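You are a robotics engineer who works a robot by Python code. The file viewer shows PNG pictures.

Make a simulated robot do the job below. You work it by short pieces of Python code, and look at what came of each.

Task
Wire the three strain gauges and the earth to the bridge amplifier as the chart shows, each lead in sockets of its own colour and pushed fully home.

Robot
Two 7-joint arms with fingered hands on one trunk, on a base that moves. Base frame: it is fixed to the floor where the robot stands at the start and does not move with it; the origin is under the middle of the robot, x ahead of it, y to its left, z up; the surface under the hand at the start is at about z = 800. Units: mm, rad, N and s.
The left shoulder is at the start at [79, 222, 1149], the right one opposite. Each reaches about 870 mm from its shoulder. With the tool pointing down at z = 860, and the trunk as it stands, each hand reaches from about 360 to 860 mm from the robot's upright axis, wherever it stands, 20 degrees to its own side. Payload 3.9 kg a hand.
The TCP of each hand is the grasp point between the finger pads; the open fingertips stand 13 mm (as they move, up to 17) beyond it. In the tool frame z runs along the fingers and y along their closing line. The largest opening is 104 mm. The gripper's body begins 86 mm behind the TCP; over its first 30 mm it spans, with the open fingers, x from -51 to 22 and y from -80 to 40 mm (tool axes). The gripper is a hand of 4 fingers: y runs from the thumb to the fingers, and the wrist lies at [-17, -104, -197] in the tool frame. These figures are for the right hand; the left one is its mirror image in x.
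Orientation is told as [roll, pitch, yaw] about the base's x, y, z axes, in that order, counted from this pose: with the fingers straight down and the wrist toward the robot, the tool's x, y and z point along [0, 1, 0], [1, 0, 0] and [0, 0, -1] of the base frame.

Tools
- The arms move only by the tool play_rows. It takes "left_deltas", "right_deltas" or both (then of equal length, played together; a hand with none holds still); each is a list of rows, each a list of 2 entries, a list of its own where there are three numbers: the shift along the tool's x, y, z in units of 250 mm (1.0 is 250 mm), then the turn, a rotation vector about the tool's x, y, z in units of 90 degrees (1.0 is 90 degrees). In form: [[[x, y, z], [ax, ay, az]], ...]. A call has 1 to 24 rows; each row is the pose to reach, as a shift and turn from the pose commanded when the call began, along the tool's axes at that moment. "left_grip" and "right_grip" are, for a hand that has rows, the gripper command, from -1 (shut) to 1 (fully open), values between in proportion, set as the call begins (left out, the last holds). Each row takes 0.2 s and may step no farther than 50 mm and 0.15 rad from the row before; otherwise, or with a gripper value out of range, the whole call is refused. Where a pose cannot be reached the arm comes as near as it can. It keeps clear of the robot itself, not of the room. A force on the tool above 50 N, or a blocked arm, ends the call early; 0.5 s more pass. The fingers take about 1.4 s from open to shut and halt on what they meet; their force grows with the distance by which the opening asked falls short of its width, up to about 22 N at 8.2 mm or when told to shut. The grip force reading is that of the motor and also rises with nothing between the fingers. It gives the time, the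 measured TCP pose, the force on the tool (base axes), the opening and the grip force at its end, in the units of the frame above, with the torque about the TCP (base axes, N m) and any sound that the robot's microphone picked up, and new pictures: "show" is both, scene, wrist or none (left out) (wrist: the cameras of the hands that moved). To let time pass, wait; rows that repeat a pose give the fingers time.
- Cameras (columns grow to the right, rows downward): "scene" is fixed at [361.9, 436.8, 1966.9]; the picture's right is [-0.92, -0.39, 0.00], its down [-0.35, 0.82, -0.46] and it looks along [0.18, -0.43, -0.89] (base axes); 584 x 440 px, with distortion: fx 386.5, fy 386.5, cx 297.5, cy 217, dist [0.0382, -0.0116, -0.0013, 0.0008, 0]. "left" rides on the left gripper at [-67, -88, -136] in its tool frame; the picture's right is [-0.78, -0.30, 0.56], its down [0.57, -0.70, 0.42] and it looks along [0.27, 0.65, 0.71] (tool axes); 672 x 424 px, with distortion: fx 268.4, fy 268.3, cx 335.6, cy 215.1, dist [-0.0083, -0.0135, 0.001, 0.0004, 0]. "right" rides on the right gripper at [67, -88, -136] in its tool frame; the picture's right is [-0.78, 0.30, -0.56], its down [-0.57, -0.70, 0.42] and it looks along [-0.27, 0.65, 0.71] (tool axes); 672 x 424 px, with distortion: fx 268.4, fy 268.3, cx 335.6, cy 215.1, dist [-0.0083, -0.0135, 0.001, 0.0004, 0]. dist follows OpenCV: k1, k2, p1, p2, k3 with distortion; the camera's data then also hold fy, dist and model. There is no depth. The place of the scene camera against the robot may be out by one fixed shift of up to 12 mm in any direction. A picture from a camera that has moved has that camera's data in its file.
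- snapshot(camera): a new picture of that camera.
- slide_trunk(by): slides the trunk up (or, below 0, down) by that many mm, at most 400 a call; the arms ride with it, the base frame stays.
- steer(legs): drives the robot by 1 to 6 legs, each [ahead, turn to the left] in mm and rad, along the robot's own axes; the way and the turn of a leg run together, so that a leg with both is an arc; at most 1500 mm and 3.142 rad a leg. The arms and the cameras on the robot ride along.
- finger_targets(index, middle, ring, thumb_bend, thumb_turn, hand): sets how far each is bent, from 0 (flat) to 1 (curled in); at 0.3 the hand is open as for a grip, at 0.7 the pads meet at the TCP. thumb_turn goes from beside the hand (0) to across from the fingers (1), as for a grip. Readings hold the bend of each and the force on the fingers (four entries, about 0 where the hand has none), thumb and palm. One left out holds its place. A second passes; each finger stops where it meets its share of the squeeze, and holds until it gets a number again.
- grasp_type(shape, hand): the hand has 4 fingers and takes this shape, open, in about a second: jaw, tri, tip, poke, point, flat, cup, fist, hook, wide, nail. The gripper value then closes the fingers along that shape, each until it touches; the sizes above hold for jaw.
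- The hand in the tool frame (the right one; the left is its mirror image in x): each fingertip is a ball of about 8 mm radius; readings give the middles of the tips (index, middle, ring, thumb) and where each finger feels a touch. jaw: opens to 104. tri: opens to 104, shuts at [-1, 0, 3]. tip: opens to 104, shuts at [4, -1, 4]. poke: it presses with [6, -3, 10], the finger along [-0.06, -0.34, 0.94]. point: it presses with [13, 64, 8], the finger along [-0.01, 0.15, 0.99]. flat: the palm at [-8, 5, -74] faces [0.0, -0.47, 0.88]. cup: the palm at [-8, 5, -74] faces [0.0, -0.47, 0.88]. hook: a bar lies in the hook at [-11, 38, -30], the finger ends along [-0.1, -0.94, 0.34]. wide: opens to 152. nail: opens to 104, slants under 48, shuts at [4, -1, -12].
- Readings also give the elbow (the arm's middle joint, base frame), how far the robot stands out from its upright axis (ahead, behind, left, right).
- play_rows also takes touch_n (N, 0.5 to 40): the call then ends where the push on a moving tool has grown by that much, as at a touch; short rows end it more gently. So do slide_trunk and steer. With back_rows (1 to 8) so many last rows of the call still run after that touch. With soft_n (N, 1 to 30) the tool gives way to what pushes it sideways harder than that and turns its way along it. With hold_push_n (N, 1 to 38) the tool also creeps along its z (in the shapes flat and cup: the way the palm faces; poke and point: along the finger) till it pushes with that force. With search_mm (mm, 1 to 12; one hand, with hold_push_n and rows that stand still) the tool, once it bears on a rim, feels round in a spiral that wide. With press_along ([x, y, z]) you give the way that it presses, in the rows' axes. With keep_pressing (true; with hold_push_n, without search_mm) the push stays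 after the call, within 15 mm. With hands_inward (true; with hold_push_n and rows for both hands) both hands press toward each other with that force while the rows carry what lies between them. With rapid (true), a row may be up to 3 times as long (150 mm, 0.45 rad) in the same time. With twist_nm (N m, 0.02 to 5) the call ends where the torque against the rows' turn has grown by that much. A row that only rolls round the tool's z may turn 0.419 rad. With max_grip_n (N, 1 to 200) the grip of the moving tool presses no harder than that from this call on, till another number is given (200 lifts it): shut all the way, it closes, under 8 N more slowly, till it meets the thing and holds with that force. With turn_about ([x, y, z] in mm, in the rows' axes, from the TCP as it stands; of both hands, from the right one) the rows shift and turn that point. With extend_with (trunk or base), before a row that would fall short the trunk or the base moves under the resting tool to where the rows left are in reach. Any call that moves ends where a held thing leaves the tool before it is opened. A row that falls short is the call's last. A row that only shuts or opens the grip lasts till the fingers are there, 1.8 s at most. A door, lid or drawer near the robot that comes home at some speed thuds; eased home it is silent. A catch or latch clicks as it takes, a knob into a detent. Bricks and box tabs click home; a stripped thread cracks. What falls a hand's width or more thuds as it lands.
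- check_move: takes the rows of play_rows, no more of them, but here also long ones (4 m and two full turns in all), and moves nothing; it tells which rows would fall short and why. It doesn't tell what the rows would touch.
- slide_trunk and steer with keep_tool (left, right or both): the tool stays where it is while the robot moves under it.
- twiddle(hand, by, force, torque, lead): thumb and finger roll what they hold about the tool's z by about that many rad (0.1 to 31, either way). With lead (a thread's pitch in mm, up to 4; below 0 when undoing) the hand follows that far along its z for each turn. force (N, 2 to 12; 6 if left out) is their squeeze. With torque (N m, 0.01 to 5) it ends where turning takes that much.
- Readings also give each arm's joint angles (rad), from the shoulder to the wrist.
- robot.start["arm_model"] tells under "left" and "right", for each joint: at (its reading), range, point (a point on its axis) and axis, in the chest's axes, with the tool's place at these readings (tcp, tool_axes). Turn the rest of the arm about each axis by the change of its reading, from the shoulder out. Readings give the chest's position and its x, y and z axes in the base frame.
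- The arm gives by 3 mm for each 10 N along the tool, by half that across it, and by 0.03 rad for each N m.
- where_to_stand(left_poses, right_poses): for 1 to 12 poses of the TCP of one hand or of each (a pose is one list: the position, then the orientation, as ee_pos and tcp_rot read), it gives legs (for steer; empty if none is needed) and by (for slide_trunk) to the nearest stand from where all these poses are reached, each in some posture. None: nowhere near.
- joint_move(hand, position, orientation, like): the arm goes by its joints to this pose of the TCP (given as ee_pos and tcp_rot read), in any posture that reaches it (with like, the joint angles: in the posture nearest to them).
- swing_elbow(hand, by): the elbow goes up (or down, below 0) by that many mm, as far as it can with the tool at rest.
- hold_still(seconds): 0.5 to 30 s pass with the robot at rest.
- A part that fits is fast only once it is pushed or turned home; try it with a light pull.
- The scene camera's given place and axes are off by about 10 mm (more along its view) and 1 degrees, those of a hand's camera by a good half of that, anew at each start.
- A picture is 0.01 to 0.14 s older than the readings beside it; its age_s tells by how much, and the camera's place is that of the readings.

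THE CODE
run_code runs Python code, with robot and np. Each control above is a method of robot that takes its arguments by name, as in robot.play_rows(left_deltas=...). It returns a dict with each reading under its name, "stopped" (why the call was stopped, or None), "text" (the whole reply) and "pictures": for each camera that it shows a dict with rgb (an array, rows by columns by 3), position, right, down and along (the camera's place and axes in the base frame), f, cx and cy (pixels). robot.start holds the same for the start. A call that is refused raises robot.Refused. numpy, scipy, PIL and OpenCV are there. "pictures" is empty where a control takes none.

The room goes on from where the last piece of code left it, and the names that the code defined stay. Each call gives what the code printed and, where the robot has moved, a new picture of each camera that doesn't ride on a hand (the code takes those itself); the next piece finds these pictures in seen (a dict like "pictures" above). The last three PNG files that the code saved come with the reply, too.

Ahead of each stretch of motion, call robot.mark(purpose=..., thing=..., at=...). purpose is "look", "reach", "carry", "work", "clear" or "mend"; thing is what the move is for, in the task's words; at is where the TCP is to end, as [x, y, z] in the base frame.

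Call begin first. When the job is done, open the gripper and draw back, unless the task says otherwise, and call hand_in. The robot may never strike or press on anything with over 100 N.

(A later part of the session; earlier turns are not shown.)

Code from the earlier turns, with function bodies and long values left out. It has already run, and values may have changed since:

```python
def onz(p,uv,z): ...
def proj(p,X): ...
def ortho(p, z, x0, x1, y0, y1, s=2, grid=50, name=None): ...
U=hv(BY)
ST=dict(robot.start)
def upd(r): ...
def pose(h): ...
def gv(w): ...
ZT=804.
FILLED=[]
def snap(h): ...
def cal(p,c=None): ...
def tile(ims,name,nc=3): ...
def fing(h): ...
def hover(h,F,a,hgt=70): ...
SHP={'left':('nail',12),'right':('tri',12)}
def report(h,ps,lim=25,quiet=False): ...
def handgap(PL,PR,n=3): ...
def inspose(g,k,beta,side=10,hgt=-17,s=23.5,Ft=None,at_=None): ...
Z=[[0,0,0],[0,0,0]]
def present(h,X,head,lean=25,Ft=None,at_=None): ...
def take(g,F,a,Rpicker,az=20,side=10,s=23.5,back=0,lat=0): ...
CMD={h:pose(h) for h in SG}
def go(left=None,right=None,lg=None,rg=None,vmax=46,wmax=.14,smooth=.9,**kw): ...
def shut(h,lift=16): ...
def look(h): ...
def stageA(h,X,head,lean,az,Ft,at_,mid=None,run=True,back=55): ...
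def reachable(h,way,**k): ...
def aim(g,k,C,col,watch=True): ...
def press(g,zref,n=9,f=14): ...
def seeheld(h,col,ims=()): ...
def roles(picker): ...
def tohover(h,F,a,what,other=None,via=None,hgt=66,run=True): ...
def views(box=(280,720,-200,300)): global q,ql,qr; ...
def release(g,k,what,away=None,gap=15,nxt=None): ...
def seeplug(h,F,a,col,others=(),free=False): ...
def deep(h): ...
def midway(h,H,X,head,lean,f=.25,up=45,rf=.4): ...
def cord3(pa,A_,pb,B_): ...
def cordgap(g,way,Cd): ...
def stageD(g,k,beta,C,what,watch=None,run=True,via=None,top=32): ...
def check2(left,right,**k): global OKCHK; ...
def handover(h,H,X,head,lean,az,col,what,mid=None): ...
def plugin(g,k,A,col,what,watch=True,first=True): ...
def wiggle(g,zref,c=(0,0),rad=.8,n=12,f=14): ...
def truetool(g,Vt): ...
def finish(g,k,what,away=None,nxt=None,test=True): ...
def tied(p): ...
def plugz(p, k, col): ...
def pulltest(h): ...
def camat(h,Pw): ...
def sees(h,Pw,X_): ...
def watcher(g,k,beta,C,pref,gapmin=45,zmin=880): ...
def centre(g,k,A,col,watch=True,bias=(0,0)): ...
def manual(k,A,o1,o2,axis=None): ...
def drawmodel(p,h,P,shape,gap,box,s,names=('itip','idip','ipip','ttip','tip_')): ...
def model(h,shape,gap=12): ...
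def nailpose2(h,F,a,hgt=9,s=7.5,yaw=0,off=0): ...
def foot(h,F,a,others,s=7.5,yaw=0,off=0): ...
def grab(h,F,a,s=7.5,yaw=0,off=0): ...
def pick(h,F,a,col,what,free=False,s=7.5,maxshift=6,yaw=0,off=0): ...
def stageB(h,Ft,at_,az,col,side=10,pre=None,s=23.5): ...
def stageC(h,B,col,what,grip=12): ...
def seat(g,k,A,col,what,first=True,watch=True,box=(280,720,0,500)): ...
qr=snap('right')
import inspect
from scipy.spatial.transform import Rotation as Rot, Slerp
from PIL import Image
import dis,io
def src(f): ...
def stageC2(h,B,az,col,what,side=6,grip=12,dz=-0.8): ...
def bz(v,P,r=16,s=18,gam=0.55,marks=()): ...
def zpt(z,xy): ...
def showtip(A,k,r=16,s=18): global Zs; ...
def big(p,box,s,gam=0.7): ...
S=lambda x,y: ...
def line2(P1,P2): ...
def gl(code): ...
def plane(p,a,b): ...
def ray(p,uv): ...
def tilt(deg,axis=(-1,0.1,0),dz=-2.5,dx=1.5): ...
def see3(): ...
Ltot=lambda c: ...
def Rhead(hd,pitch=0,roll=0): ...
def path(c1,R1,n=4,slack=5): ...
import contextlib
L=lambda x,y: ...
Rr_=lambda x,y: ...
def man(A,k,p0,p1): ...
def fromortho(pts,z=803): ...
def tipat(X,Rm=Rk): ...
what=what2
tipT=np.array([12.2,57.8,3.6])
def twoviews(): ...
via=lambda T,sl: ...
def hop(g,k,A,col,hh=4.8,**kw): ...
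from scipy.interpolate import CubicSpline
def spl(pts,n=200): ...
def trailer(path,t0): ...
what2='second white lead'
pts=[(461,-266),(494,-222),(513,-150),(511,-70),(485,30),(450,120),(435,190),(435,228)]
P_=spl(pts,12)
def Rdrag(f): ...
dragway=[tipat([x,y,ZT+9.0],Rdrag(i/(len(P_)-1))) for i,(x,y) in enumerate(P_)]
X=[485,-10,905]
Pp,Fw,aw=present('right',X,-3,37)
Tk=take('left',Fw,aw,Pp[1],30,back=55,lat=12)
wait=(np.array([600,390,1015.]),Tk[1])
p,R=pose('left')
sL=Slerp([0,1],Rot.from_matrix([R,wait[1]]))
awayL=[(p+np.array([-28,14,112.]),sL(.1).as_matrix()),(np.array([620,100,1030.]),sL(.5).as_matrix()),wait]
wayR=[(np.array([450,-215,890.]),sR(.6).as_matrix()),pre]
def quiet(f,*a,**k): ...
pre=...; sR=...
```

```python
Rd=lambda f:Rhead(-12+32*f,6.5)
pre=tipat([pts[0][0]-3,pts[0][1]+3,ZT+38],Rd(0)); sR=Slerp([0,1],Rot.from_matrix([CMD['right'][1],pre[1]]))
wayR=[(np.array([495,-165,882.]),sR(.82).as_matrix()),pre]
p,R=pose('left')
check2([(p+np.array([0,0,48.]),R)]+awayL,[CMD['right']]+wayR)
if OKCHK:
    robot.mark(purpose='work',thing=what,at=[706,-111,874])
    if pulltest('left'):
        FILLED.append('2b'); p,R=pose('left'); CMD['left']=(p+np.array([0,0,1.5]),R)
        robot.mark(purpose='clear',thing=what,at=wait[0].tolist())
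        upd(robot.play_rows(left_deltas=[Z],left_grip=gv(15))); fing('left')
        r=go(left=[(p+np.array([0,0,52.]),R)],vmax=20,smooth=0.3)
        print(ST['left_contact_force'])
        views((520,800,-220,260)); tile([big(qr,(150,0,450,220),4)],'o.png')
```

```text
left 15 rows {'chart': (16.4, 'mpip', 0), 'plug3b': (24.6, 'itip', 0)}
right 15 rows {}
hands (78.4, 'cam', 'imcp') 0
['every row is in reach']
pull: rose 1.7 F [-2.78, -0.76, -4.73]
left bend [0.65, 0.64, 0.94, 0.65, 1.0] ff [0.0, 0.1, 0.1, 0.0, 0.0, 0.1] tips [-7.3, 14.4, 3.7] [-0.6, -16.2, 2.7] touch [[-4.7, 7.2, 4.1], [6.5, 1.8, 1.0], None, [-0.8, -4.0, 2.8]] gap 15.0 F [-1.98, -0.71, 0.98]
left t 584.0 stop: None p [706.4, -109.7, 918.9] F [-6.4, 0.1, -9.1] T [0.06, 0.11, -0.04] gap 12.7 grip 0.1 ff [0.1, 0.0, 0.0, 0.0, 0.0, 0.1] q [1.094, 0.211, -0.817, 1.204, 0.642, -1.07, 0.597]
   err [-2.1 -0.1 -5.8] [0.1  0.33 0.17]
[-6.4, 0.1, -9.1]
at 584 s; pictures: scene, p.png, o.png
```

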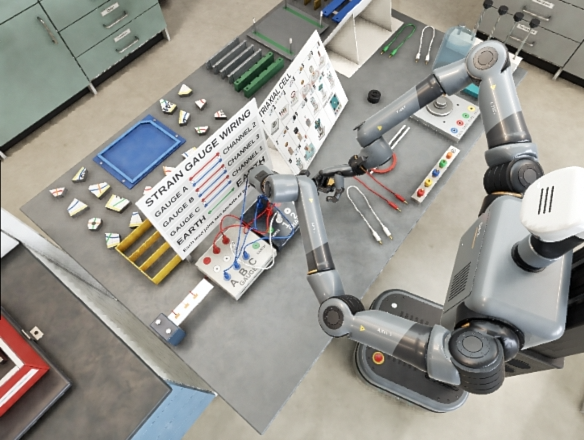

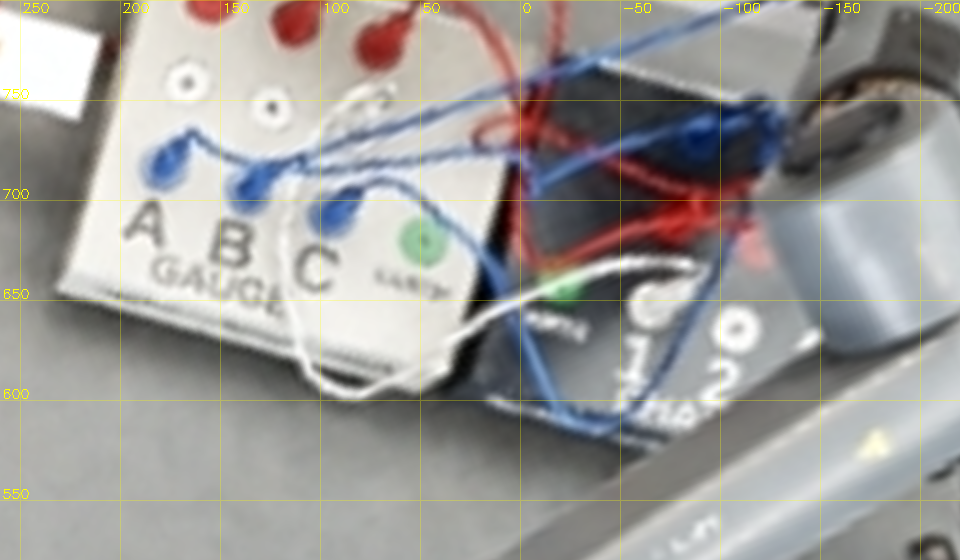

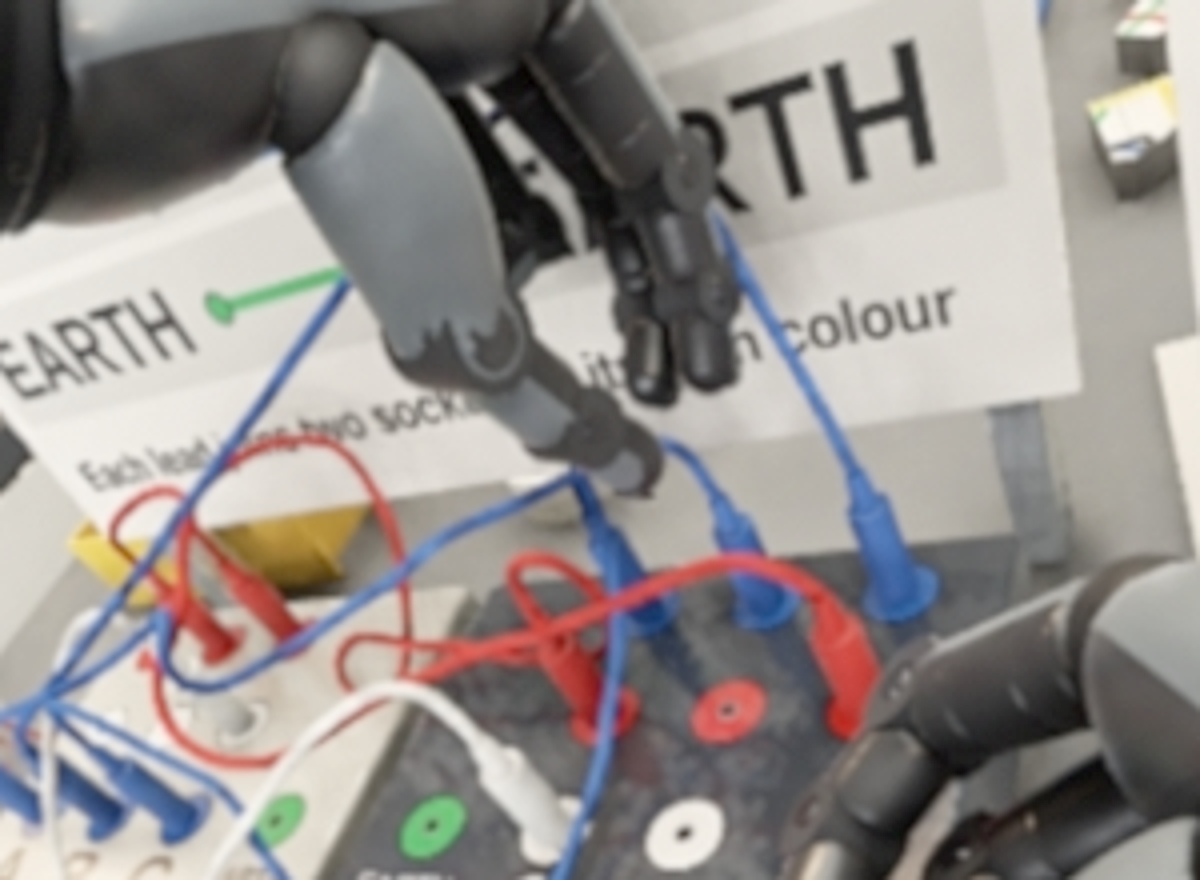

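```python
p,R=CMD['left']
robot.mark(purpose='mend',thing='blue cord of Gauge B, back the hand out from under it',at=(p+np.array([-48,6,-2.])).tolist())
go(left=[(p+np.array([-12,2,-9.]),R),(p+np.array([-48,6,-2.]),R)],vmax=10)
views((520,800,-220,260)); tile([big(qr,(130,0,430,220),4)],'o.png')
```

```text
left t 586.0 stop: None p [660.3, -101.7, 924.3] F [0.8, 0.6, -0.6] T [0.0, 0.01, 0.0] gap 15.0 grip 0.1 ff [0.0, 0.0, 0.0, 0.0, 0.0, 0.0] q [0.972, 0.281, -0.817, 1.475, 0.553, -1.171, 0.688]
   err [1.9 2.  7.4] [-0.32 -0.67  0.11]
at 586 s; pictures: scene, p.png, o.png
```

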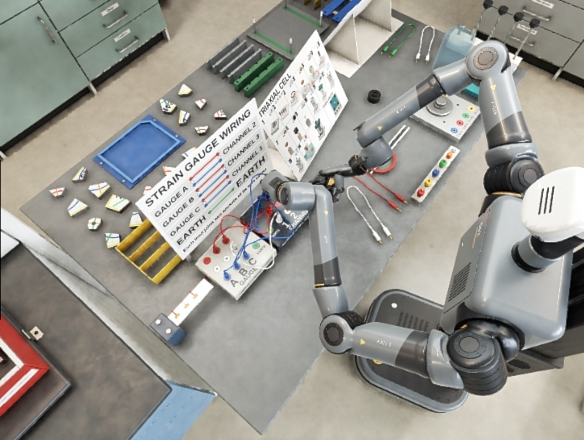

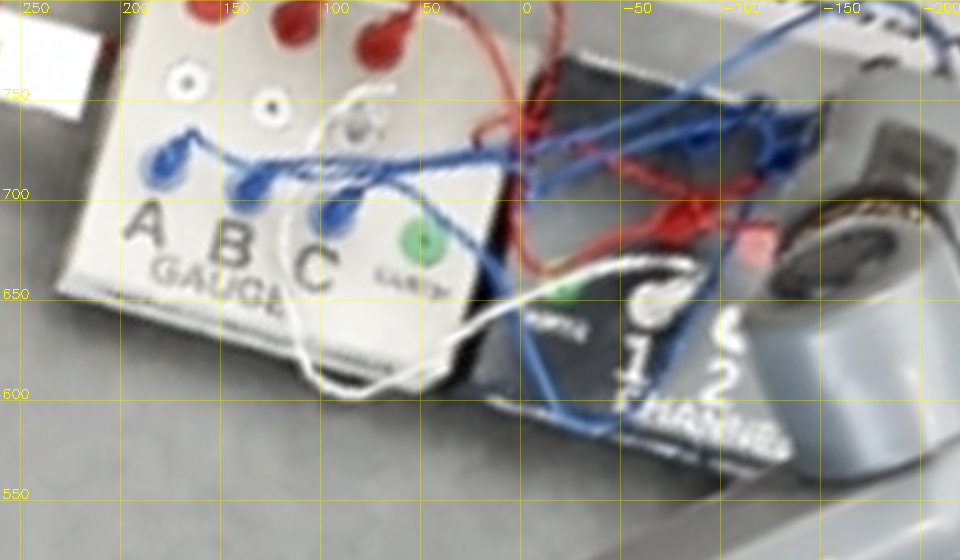

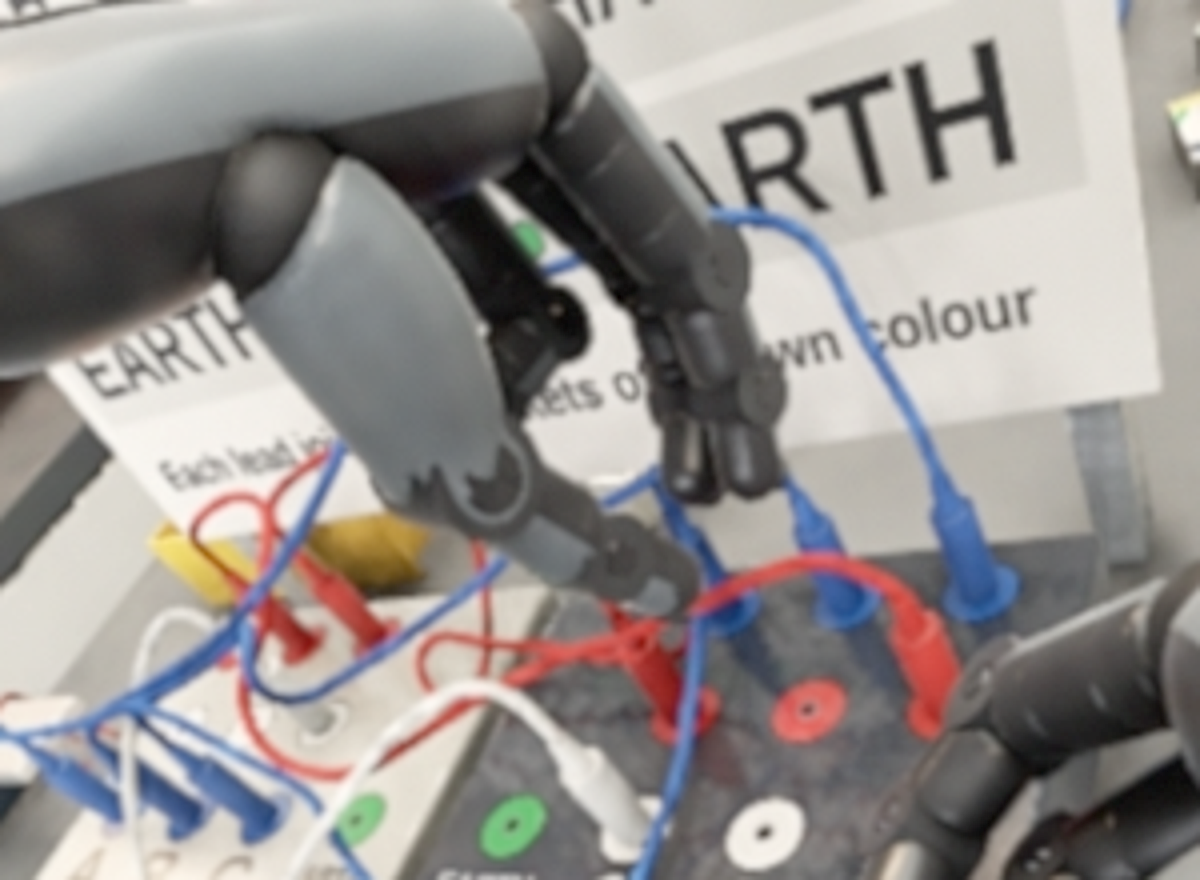

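```python
tr=tied(qr); tile([plugz(tr,'3b','b'),plugz(tr,'2b','b'),plugz(tr,'Bb','b'),plugz(tr,'Ab','b')],'q.png',4)
p,R=CMD['left']; sL=Slerp([0,1],Rot.from_matrix([R,wait[1]]))
awayL=[(p+np.array([-22,10,62.]),sL(.1).as_matrix()),(np.array([600,110,1025.]),sL(.5).as_matrix()),wait]
check2(awayL,wayR)
if OKCHK:
    what=what2
    robot.mark(purpose='reach',thing='second white lead, its loop',at=tipat([pts[0][0],pts[0][1],ZT+9],Rd(0))[0].tolist())
    go(left=awayL,right=wayR,lg=gv(26),rg=1.0)
    fing('right'); qq=snap('right'); cq=cal(qq)
    tile([big(qq,(100,40,560,424),2,1.0)],'o.png')
```

```text
left 14 rows {}
right 14 rows {}
hands (68.5, 'tn1', 'idip') 0
['every row is in reach']
left t 589.3 stop: None p [597.3, 388.8, 1013.9] F [-0.6, -0.2, 0.4] T [-0.01, -0.01, 0.06] gap 24.7 grip 0.0 ff [0.0, 0.1, 0.1, 0.0, 0.0, 0.0] q [0.363, 0.857, 0.374, 1.503, 1.756, -1.398, -0.302]
   err [-2.7 -1.2 -1.1] [ 0.05 -0.2  -0.07]
right t 589.3 stop: None p [399.5, -265.0, 845.2] F [-0.3, -0.2, -0.6] T [-0.01, 0.0, -0.01] gap 93.8 grip 0.0 ff [0.0, 0.0, 0.0, 0.0, 0.1, 0.0] q [1.866, 1.766, -2.224, 2.37, -2.217, 0.887, -1.733]
   err [-0.19 -1.92 -2.09] [-0.1   0.05 -0.25]
right bend [0.33, 0.93, 0.95, 0.36, 0.98] ff [0.0, 0.0, 0.0, 0.0, 0.1, 0.0] tips [12.0, 53.9, 3.7] [0.6, -59.9, 1.3] touch [[5.9, 2.9, -12.2], None, None, [2.6, -7.5, -11.2]] gap 93.8 F [0.17, 0.07, 0.05]
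at 590 s; pictures: scene, q.png, o.png
```

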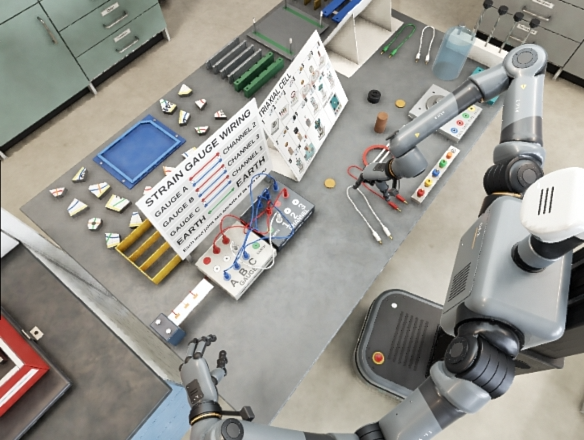

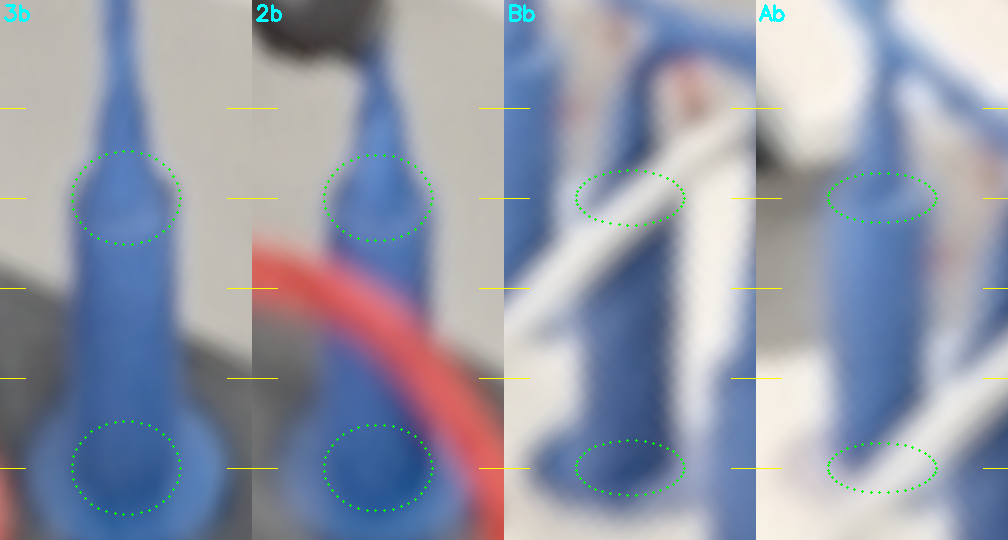

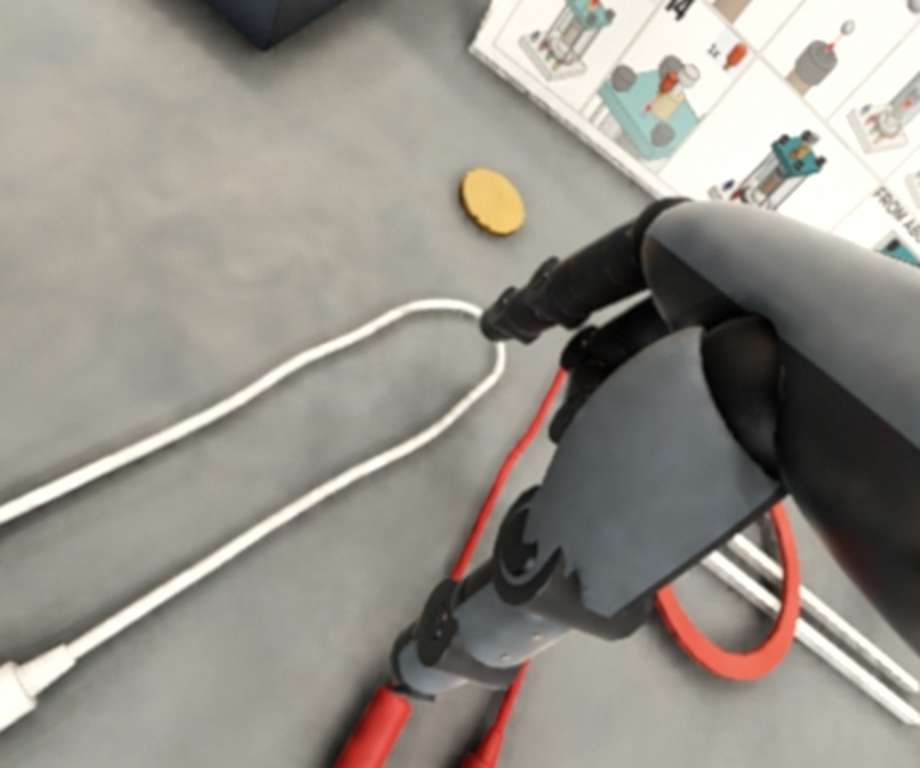

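```python
for f in [go,tipat,Rhead,spl,onz,proj,snap,look,big,views,twoviews,ortho,check2,reachable,report]:
    try:
        print(src(f))
    except Exception as e:
        print(f,e)
print(pose('right'),pose('left'))
print(pts)
```

```text
'left' left 'right' right h w h, w w J J h, w J W h w max smooth vmax wmax <code object <genexpr> at 0x7f20eb054290, file "code54", line 9> W items|self () () () n W items|self () h w h, w h sample CMD h w + vmax wmax n smooth ('smooth',) () J PS h w int np ceil|self n 24 / () () nc np linspace|self 0 n, nc 1 + () round|self () astype|self int () cuts, W h h, h CMD h J h base zip cuts None -1 cuts 1 None () a b W h h, h '_deltas' + torows base h PS, h a b () () J args h a 0 bool(==) J lg J lg args 'left_grip' rg J rg args 'right_grip' upd robot play_rows () args kw () () r W h h, h PS, h b 1 - J h base r 'stopped' J any base <code object <genexpr> at 0x7f20eb2c14d0, file "code54", line 18> W () () J J J W h note_cmd h base h r () brief h () pose h () p R print '   err' p W, h -1 0 - np rad2deg|self Rot from_matrix|self R W, h -1 1 T @ () as_rotvec|self () () () J hear r () r w h w h h h h
None
np array|self X float () Rm tipT @ - Rm
None
Rot from_euler|self 'z' hd True ('degrees',) () as_matrix|self () Rot from_euler|self 'yx' pitch, roll True ('degrees',) () as_matrix|self () @ R_def @
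None
np array|self pts float () pts np r_ 0 np cumsum|self np linalg norm|self np diff|self pts 0 ('axis',) () 1 ('axis',) () () s CubicSpline s, pts 'natural' ('bc_type',) () np linspace|self 0 s -1 n () ()
None
ray p, uv () d np array|self p 'position' () o o, d z, o 2 - d (Ellipsis, 2) / (Ellipsis, None) * +
None
np array|self X float () X, X reshape|self -1 3 () p 'position' - Rc p () @ c c None None 0 c None None 2 / x, c None None 1 c None None 2 / y, p 'dist' k1, k2 p1, p2 k3, x x * y, y * + r2 1 k1, r2 * + k2, r2 * r2 * + g x, g * 2 p1 * x * y * + p2, r2 2 x * x * + * + u, y g * p1, r2 2 y * y * + * + 2 p2 * x * y * + v np c_ u, p 'f' * p 'cx' + v, p 'fy' * p 'cy' + o X ndim 1 bool(>) J o o 0
None
robot snapshot|self h ('camera',) () 'pictures' h p dict p () p, h p 'cam' ST 'time_s' p 't' h 'scene' bool(!=) J pose h () p 'tcp' np array|self ST h '_fingertips' + () p 'tips' np array|self p 'position' () p 'pos0' Rc p () p 'R0' PICS append|self p () len PICS () 1 - p 'id' cal p ()
None
snap h () snap OTH h () V_ capsules 'left' () capsules 'right' () + occ V_ q pose h () q 'hp' J occ, V_ 1 'occ' V_
None
np array|self Image fromarray|self p 'rgb' () crop|self box () resize|self box 2 box 0 - s * box 3 box 1 - s * Image BICUBIC () () a 255 a 255.0 / gam ** * astype|self np uint8 ()
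None
snap 'scene' () q snap 'left' () ql snap 'right' () qr ortho q ZT 5 + box 2 50 'p.png' () () tile cr ql (0, 0, 672, 424) 1 () cr qr (0, 0, 672, 424) 1 () 'o.png' 1 ()
None
views (350, 760, -200, 400) () Image fromarray|self np vstack|self ql 'rgb' qr 'rgb' () () resize|self (1008, 1272) Image LANCZOS () save|self 'o.png' ()
None
np arange|self x1, x0 -1 s / () xs np arange|self y1, y0 -1 s / () ys np meshgrid|self ys, xs () Y, X np c_ X ravel|self () Y ravel|self () np full|self X size z () P proj p, P () uv, P p 'position' - Rc p () @ c c None None 2 0 <= np hypot|self c None None 0 c None None 1 () 1.8 c None None 2 * > | bad -10 uv bad uv reshape|self X shape (2,) + () astype|self np float32 () uv cv2 remap|self np ascontiguousarray|self p 'rgb' () astype|self np uint8 () uv (Ellipsis, 0) uv (Ellipsis, 1) cv2 INTER_CUBIC () im grid J im copy|self () ov range int np ceil|self x0, grid / () grid * () int x1 () 1 + grid () x int round x1 x - s * () () r cv2 line|self ov 0 r im shape 1 r (255, 255, 0) 1 () J range int np ceil|self y0, grid / () grid * () int y1 () 1 + grid () y int round y1 y - s * () () r cv2 line|self ov r 0 r im shape 0 (255, 255, 0) 1 () J cv2 addWeighted|self im 0.7 ov 0.3 0 () im range int np ceil|self x0, grid / () grid * () int x1 () 1 + grid () x cv2 putText|self im str x () 2 int x1 x - s * () 2 - 0 0.45 (255, 255, 0) 1 () J range int np ceil|self y0, grid / () grid * () int y1 () 1 + grid () y cv2 putText|self im str y () int y1 y - s * () 2 + 12 0 0.45 (255, 255, 0) 1 () J name J Image fromarray|self im () save|self name () im
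None
max k <code object <genexpr> at 0x7f20eb283230, file "code118", line 4> 'left' left 'right' right () () n 'left' left 'right' right h w h, w h sample pose h () w + 'n' n k () J PS h w PS h report h, PS h () J zip PS 'left' PS 'right' () a b a, b handgap a, b 1 () 0 J g a b int np argmin|self g x x, x 0 J x () () i print 'hands' g, i i () np unique|self np linspace|self 0 n 1 - min 24 n () () round|self () astype|self int () () idx robot check_move () PS h i h, h '_deltas' + torows pose h () idx i i, PS h i J i () () J i h () r print r 'text' split|self '\n' () l l 'fingertips' l J J l J l () 'every row is in reach' r 'text' J g i 0 8 > OKCHK PS w h b a x i i h l
None
sample CMD h way + k () ps np unique|self np linspace|self 0 len ps () 1 - min 24 len ps () () () round|self () astype|self int () () idx robot check_move () h '_deltas' + torows CMD h idx i i, ps i J i () () () r, r 'text' t 'every row is in reach' t J print t None 700 () 'every row is in reach' t i
None
best enumerate ps () i p, R clear h, p R () o, N o items|self () k, d d argmin|self () j k, best J d, j best, k 0 bool(<) J J round float d, j () 1 () N, j i best, k J J quiet J print h len ps () 'rows' best items|self () k v k, v v 0 lim bool(<) J J k, v J v k () best v k
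None
(array([ 399.5, -265. ,  845.2]), array([[ 0.21,  0.97, -0.11],
       [ 0.98, -0.21,  0.02],
       [-0.  , -0.11, -0.99]])) (array([ 597.3,  388.8, 1013.9]), array([[ 0.54,  0.83,  0.12],
       [ 0.66, -0.33, -0.67],
       [-0.52,  0.44, -0.73]]))
[(461, -266), (494, -222), (513, -150), (511, -70), (485, 30), (450, 120), (435, 190), (435, 228)]
at 590 s; pictures: none, as the robot has not moved
```

```python
q=snap('scene'); qr=snap('right')
ortho(q,ZT+3,(230,780,-460,300),1.6,50,'p.png')
Image.fromarray(big(qr,(0,0,672,424),2)).save('o.png')
print(tipT, Rd(0), ST['right_fingertips'])
print(P_[:3],len(P_))
import inspect
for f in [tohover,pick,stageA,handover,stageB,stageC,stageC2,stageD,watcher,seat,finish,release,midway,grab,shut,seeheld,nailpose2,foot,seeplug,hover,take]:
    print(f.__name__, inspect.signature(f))
```

```text
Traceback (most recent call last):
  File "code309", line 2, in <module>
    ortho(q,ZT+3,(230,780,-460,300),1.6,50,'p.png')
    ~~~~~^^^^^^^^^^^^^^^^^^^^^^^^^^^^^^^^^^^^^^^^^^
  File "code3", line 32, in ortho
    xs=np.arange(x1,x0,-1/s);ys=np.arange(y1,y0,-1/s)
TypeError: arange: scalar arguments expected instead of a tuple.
at 593 s; pictures: none, as the robot has not moved
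```

```python
import inspect
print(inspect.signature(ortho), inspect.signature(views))
ortho(q,ZT+3,230,780,-460,300,1.6,50,'p.png')
Image.fromarray(big(qr,(0,0,672,424),2)).save('o.png')
print(tipT, Rd(0), ST['right_fingertips'])
print(P_[:3],len(P_))
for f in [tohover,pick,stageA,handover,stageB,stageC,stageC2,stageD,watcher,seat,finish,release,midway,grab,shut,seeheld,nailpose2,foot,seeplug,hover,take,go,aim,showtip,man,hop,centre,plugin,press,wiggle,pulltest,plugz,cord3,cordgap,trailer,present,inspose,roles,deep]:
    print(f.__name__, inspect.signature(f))
```

```text
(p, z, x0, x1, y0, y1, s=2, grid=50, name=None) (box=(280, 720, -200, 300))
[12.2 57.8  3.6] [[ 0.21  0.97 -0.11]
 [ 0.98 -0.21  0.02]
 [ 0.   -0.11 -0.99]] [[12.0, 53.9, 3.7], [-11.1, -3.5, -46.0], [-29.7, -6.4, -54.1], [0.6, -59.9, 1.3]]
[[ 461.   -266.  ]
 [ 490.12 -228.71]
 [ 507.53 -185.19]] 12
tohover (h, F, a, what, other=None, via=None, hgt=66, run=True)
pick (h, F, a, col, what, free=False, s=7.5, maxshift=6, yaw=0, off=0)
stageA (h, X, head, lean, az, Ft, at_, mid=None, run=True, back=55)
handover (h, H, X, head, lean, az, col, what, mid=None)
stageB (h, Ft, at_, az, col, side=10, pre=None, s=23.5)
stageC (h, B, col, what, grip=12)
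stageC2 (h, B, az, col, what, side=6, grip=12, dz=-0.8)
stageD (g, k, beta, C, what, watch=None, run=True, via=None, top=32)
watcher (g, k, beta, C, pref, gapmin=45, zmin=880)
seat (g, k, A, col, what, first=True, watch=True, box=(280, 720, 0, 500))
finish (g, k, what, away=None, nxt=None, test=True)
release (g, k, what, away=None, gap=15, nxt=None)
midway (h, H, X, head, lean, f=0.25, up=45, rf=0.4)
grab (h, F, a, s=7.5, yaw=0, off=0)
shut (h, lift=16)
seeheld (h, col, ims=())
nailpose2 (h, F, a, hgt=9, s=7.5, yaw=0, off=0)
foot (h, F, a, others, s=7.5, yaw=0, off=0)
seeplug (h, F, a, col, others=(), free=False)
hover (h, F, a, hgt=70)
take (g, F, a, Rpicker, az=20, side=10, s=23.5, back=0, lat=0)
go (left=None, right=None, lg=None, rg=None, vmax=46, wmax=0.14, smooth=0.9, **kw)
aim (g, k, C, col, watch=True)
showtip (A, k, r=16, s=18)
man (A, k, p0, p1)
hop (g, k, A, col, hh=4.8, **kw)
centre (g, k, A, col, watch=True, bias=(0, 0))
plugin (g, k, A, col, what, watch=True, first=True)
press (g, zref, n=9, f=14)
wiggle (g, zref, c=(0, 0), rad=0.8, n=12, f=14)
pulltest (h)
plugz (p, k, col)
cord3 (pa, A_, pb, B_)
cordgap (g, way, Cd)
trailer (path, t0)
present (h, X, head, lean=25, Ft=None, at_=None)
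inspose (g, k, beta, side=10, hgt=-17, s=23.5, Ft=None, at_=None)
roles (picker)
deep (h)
at 593 s; pictures: p.png, o.png
```

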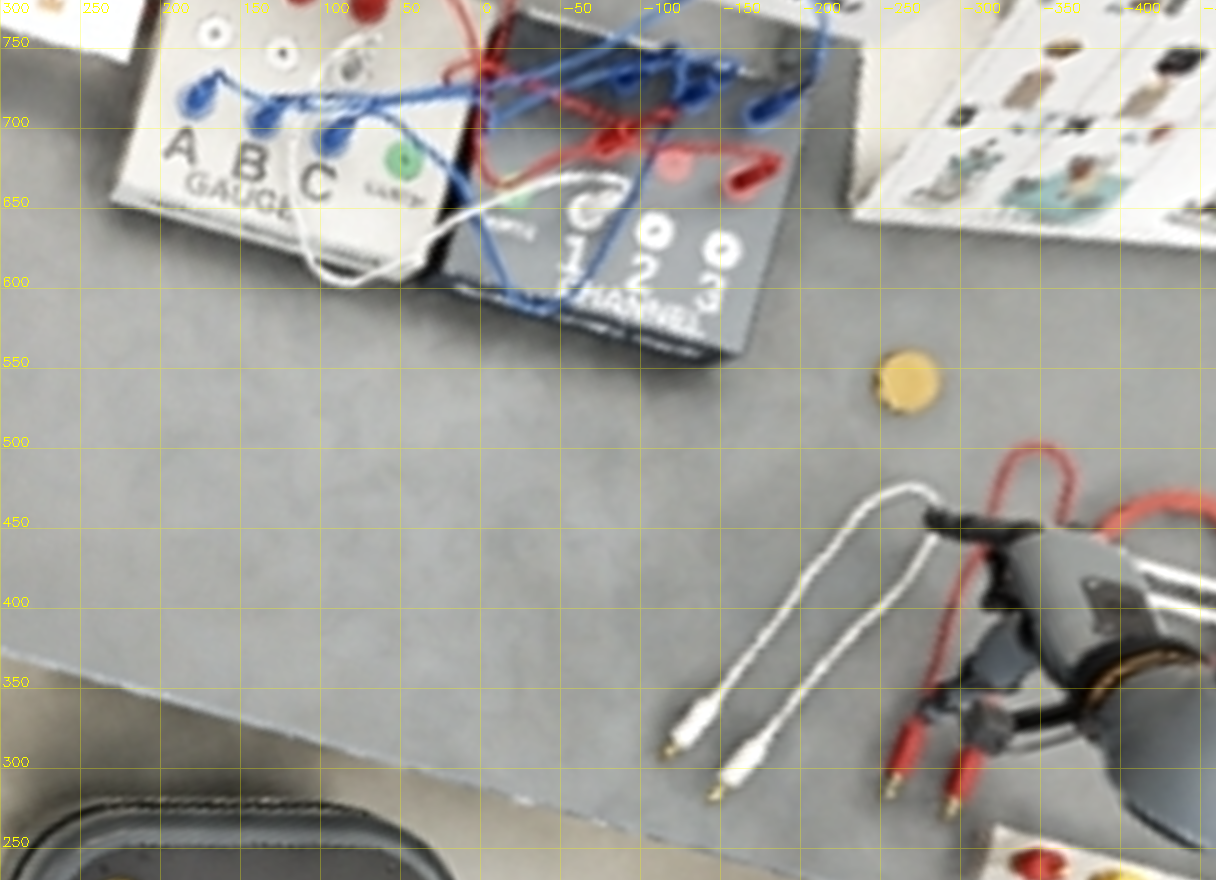

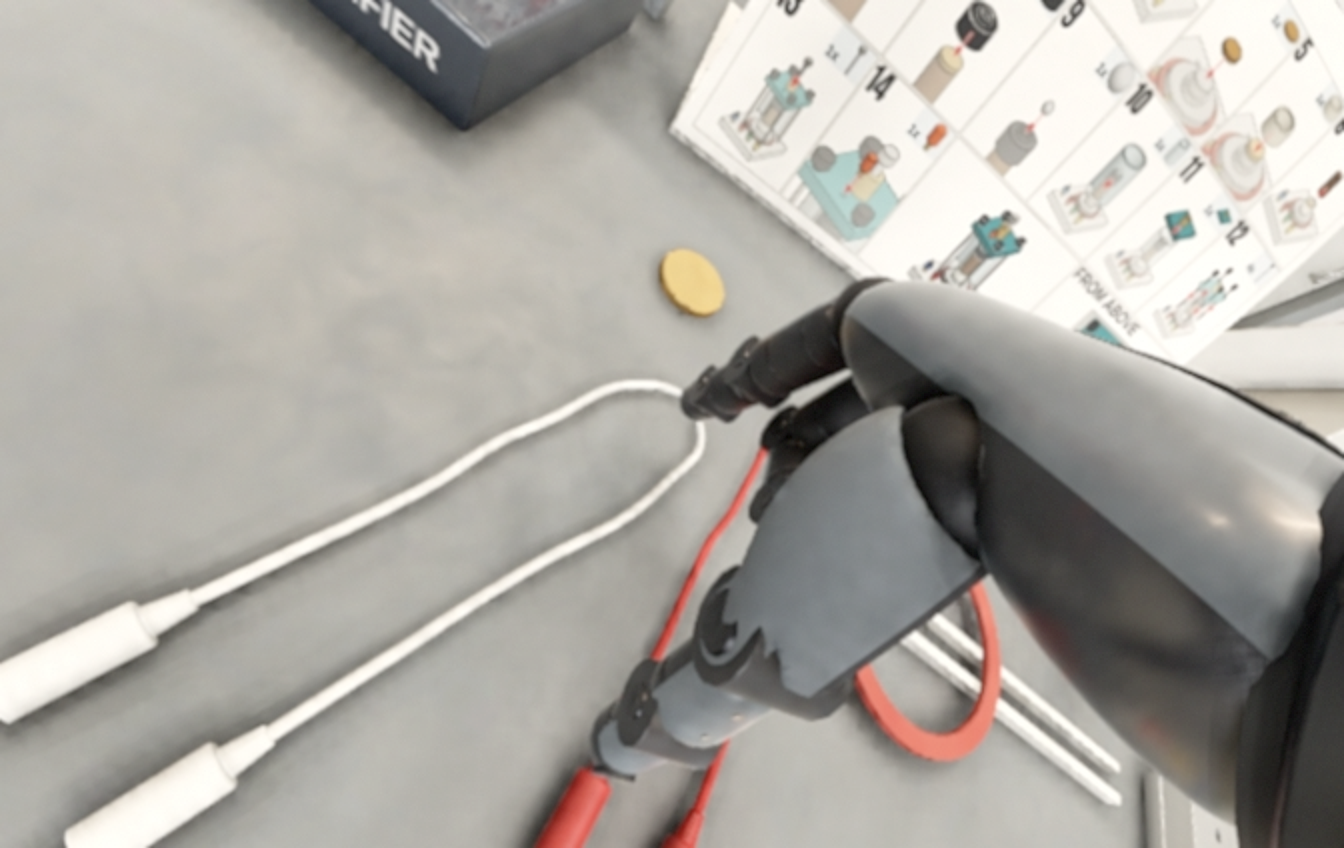

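```python
for uv in [(540,425),(600,394),(640,385),(675,392),(700,425),(698,455),(660,488),(610,526)]:
    print(uv, onz(qr,np.array(uv)/2-0.25,ZT+1.5).round(1))
p,R=pose('right')
tp=p+R@np.array(ST['right_fingertips'][0]); print('tip',tp,'thumb',p+R@np.array(ST['right_fingertips'][3]))
print(proj(qr,[tp[0],tp[1],ZT+1])*2)
print(SHP, CMD['right'][0])
```

```text
(540, 425) [ 436.1 -216.7  800.7]
(600, 394) [ 460.5 -236.   800.7]
(640, 385) [ 473.7 -252.3  800.7]
(675, 392) [ 478.9 -269.9  800.7]
(700, 425) [ 468.5 -285.9  800.7]
(698, 455) [ 453.4 -287.6  800.7]
(660, 488) [ 431.  -272.4  800.7]
(610, 526) [ 408.  -254.7  800.7]
tip [ 453.96 -264.56  835.37] thumb [ 341.33 -251.75  850.72]
[653.67 433.76]
{'left': ('tri', 25), 'right': ('tri', 95)} [ 399.62 -263.75  846.56]
at 593 s; pictures: none, as the robot has not moved
```

```python
robot.mark(purpose="reach",thing="white lead for gauge B",at=[float(v) for v in tipat([459,-266,ZT+9],Rd(0))[0]])
off=np.array(ST['right_fingertips'][0])-tipT; print(off)
r=go(right=[tipat([459,-265,ZT+9.5],Rd(0))],vmax=12,touch_n=4)
p,R=pose('right'); print('tip',p+R@np.array(ST['right_fingertips'][0]), r['stopped'])
qr=snap('right'); Image.fromarray(big(qr,(0,0,672,424),2)).save('o.png')
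```

```text
[-0.2 -3.9  0.1]
right t 594.6 stop: None p [399.4, -265.9, 817.7] F [0.8, -0.8, 0.7] T [-0.01, -0.05, 0.0] gap 94.2 grip 0.1 ff [0.0, 0.0, 0.0, 0.1, 0.0, 0.0] q [1.787, 1.681, -2.222, 2.337, -2.313, 0.848, -1.62]
   err [-1.29 -0.82 -1.09] [-0.1   0.05 -0.25]
tip [ 454.9  -266.61  807.42] None
at 595 s; pictures: scene, o.png
```

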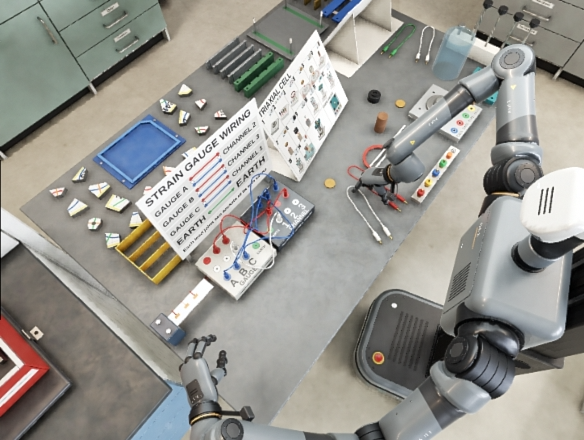

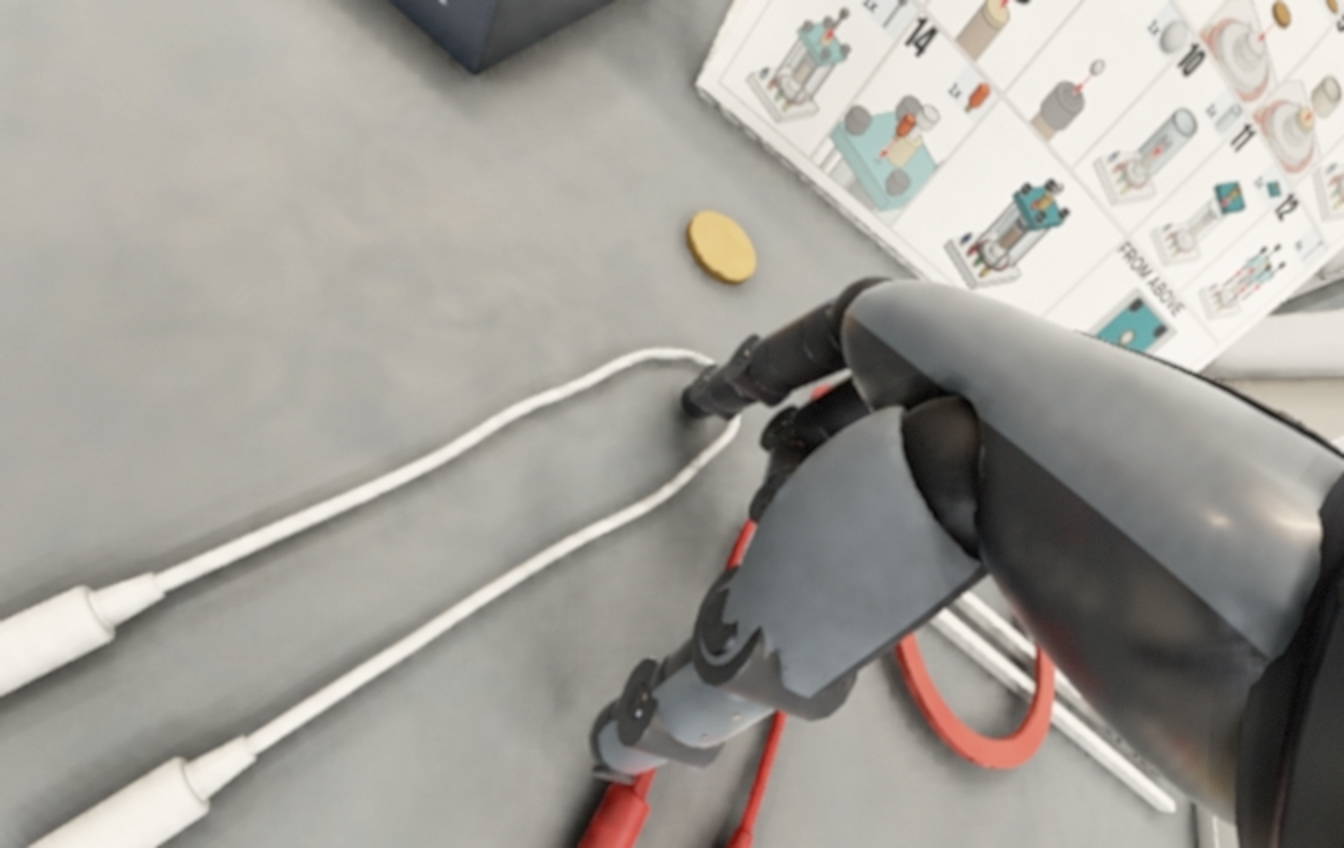

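```python
robot.mark(purpose="carry",thing="white lead for gauge B",at=[float(v) for v in tipat([435,228,ZT+9],Rd(1))[0]])
print(P_)
n=len(P_)
way=[tipat([P_[i][0]+3,P_[i][1],ZT+9.2],Rd(i/(n-1))) for i in range(1,n)]
r=go(right=way[:5],vmax=22)
p,R=pose('right'); print('tip',p+R@np.array(ST['right_fingertips'][0]), r['stopped'])
views((230,780,-460,300))
```

```text
[[ 461.   -266.  ]
 [ 490.12 -228.71]
 [ 507.53 -185.19]
 [ 513.88 -137.83]
 [ 513.24  -90.61]
 [ 506.54  -43.99]
 [ 494.65    1.78]
 [ 478.74   46.29]
 [ 461.07   90.  ]
 [ 445.4   134.6 ]
 [ 435.8   180.87]
 [ 435.    228.  ]]
right t 598.7 stop: None p [452.5, -56.5, 820.1] F [0.6, -0.3, 1.1] T [0.01, -0.03, -0.02] gap 90.3 grip 0.1 ff [0.0, 0.1, 0.1, 0.0, 0.1, 0.0] q [1.721, 0.935, -1.885, 2.053, -2.138, 0.979, -1.463]
   err [-0.61  2.21  1.61] [0.11 0.09 0.02]
tip [509.65 -41.71 811.14] None
at 600 s; pictures: scene, p.png, o.png
```

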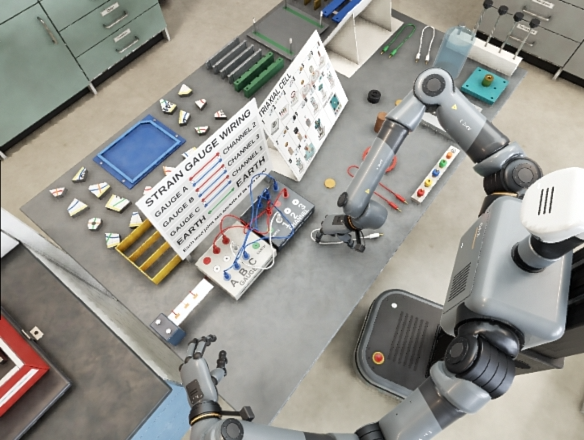

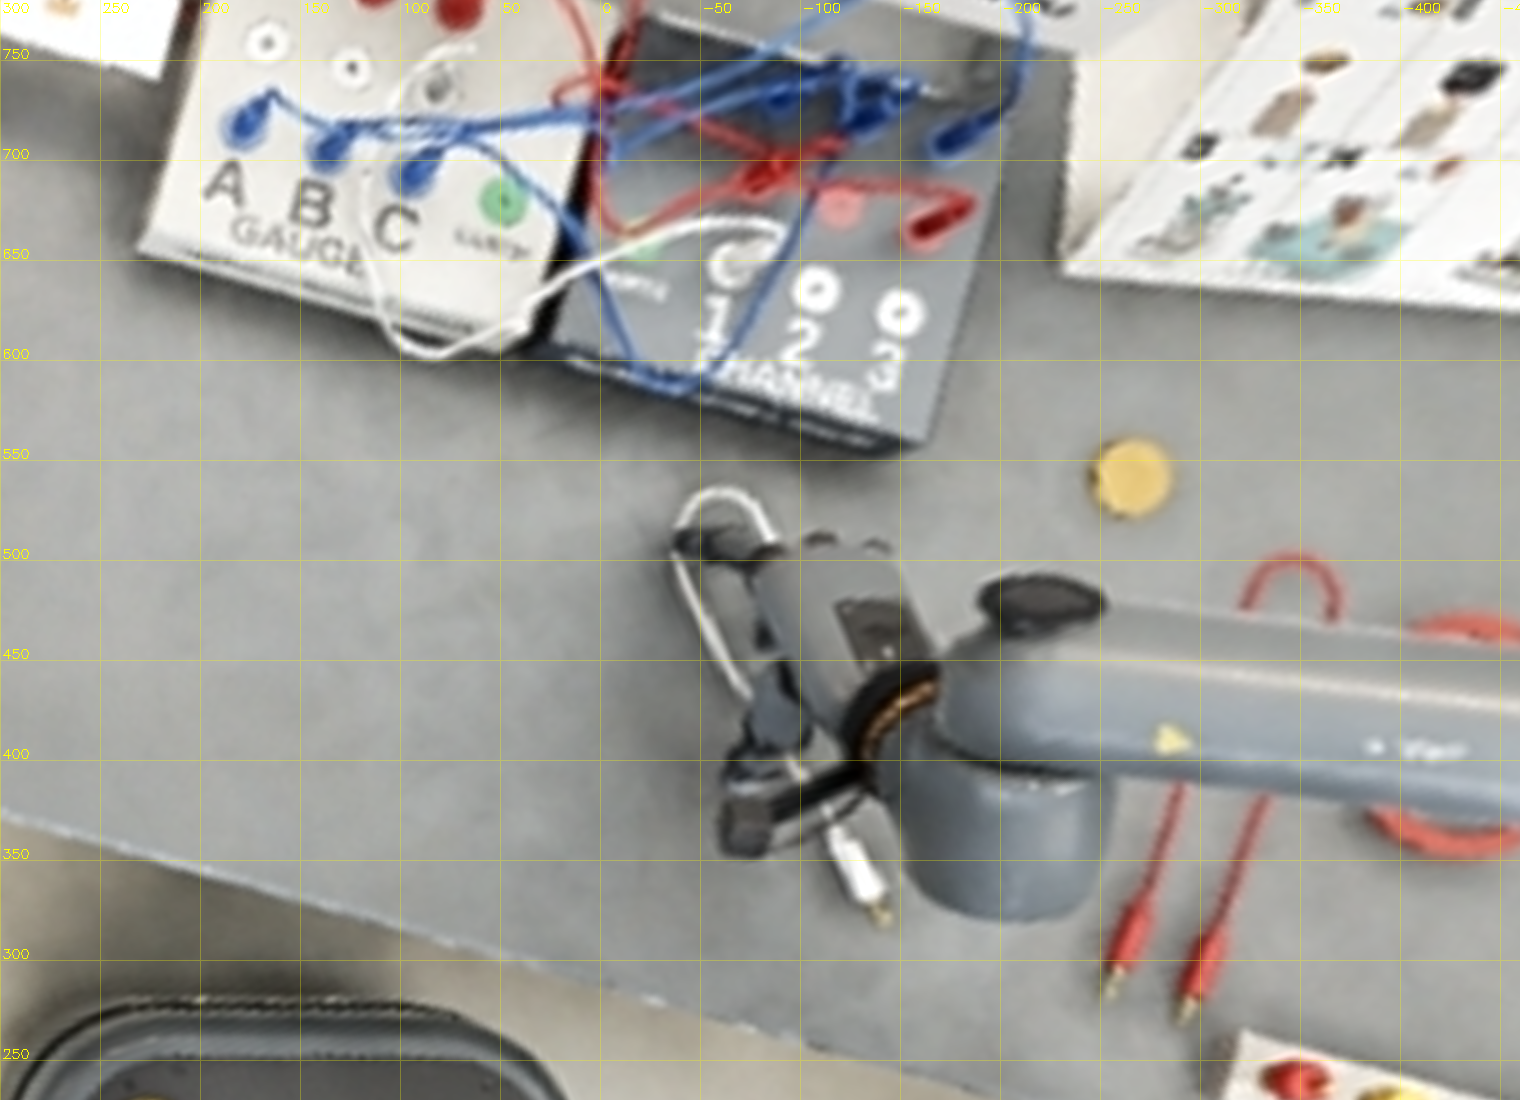

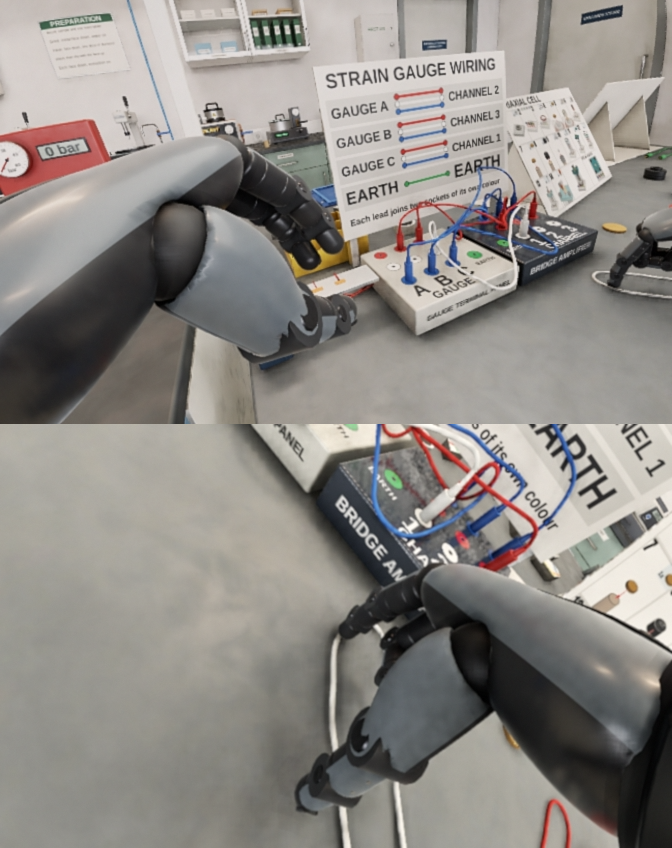

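```python
way=[tipat([P_[i][0]+3,P_[i][1],ZT+7.3],Rd(i/(n-1))) for i in range(6,n)]
r=go(right=way,vmax=22)
p,R=pose('right'); print('tip',p+R@np.array(ST['right_fingertips'][0]), r['stopped'])
views((230,780,-300,360))
```

```text
right t 605.6 stop: None p [389.8, 196.7, 819.6] F [-1.1, -3.0, 6.5] T [0.1, -0.25, -0.12] gap 90.5 grip 0.1 ff [0.0, 0.0, 0.1, 0.0, 0.0, 0.1] q [1.733, 0.188, -1.662, 1.58, -2.042, 1.105, -1.541]
   err [ 1.21 -0.33  3.01] [ 0.48 -0.65 -0.2 ]
tip [429.78 222.83 808.95] None
at 607 s; pictures: scene, p.png, o.png
```

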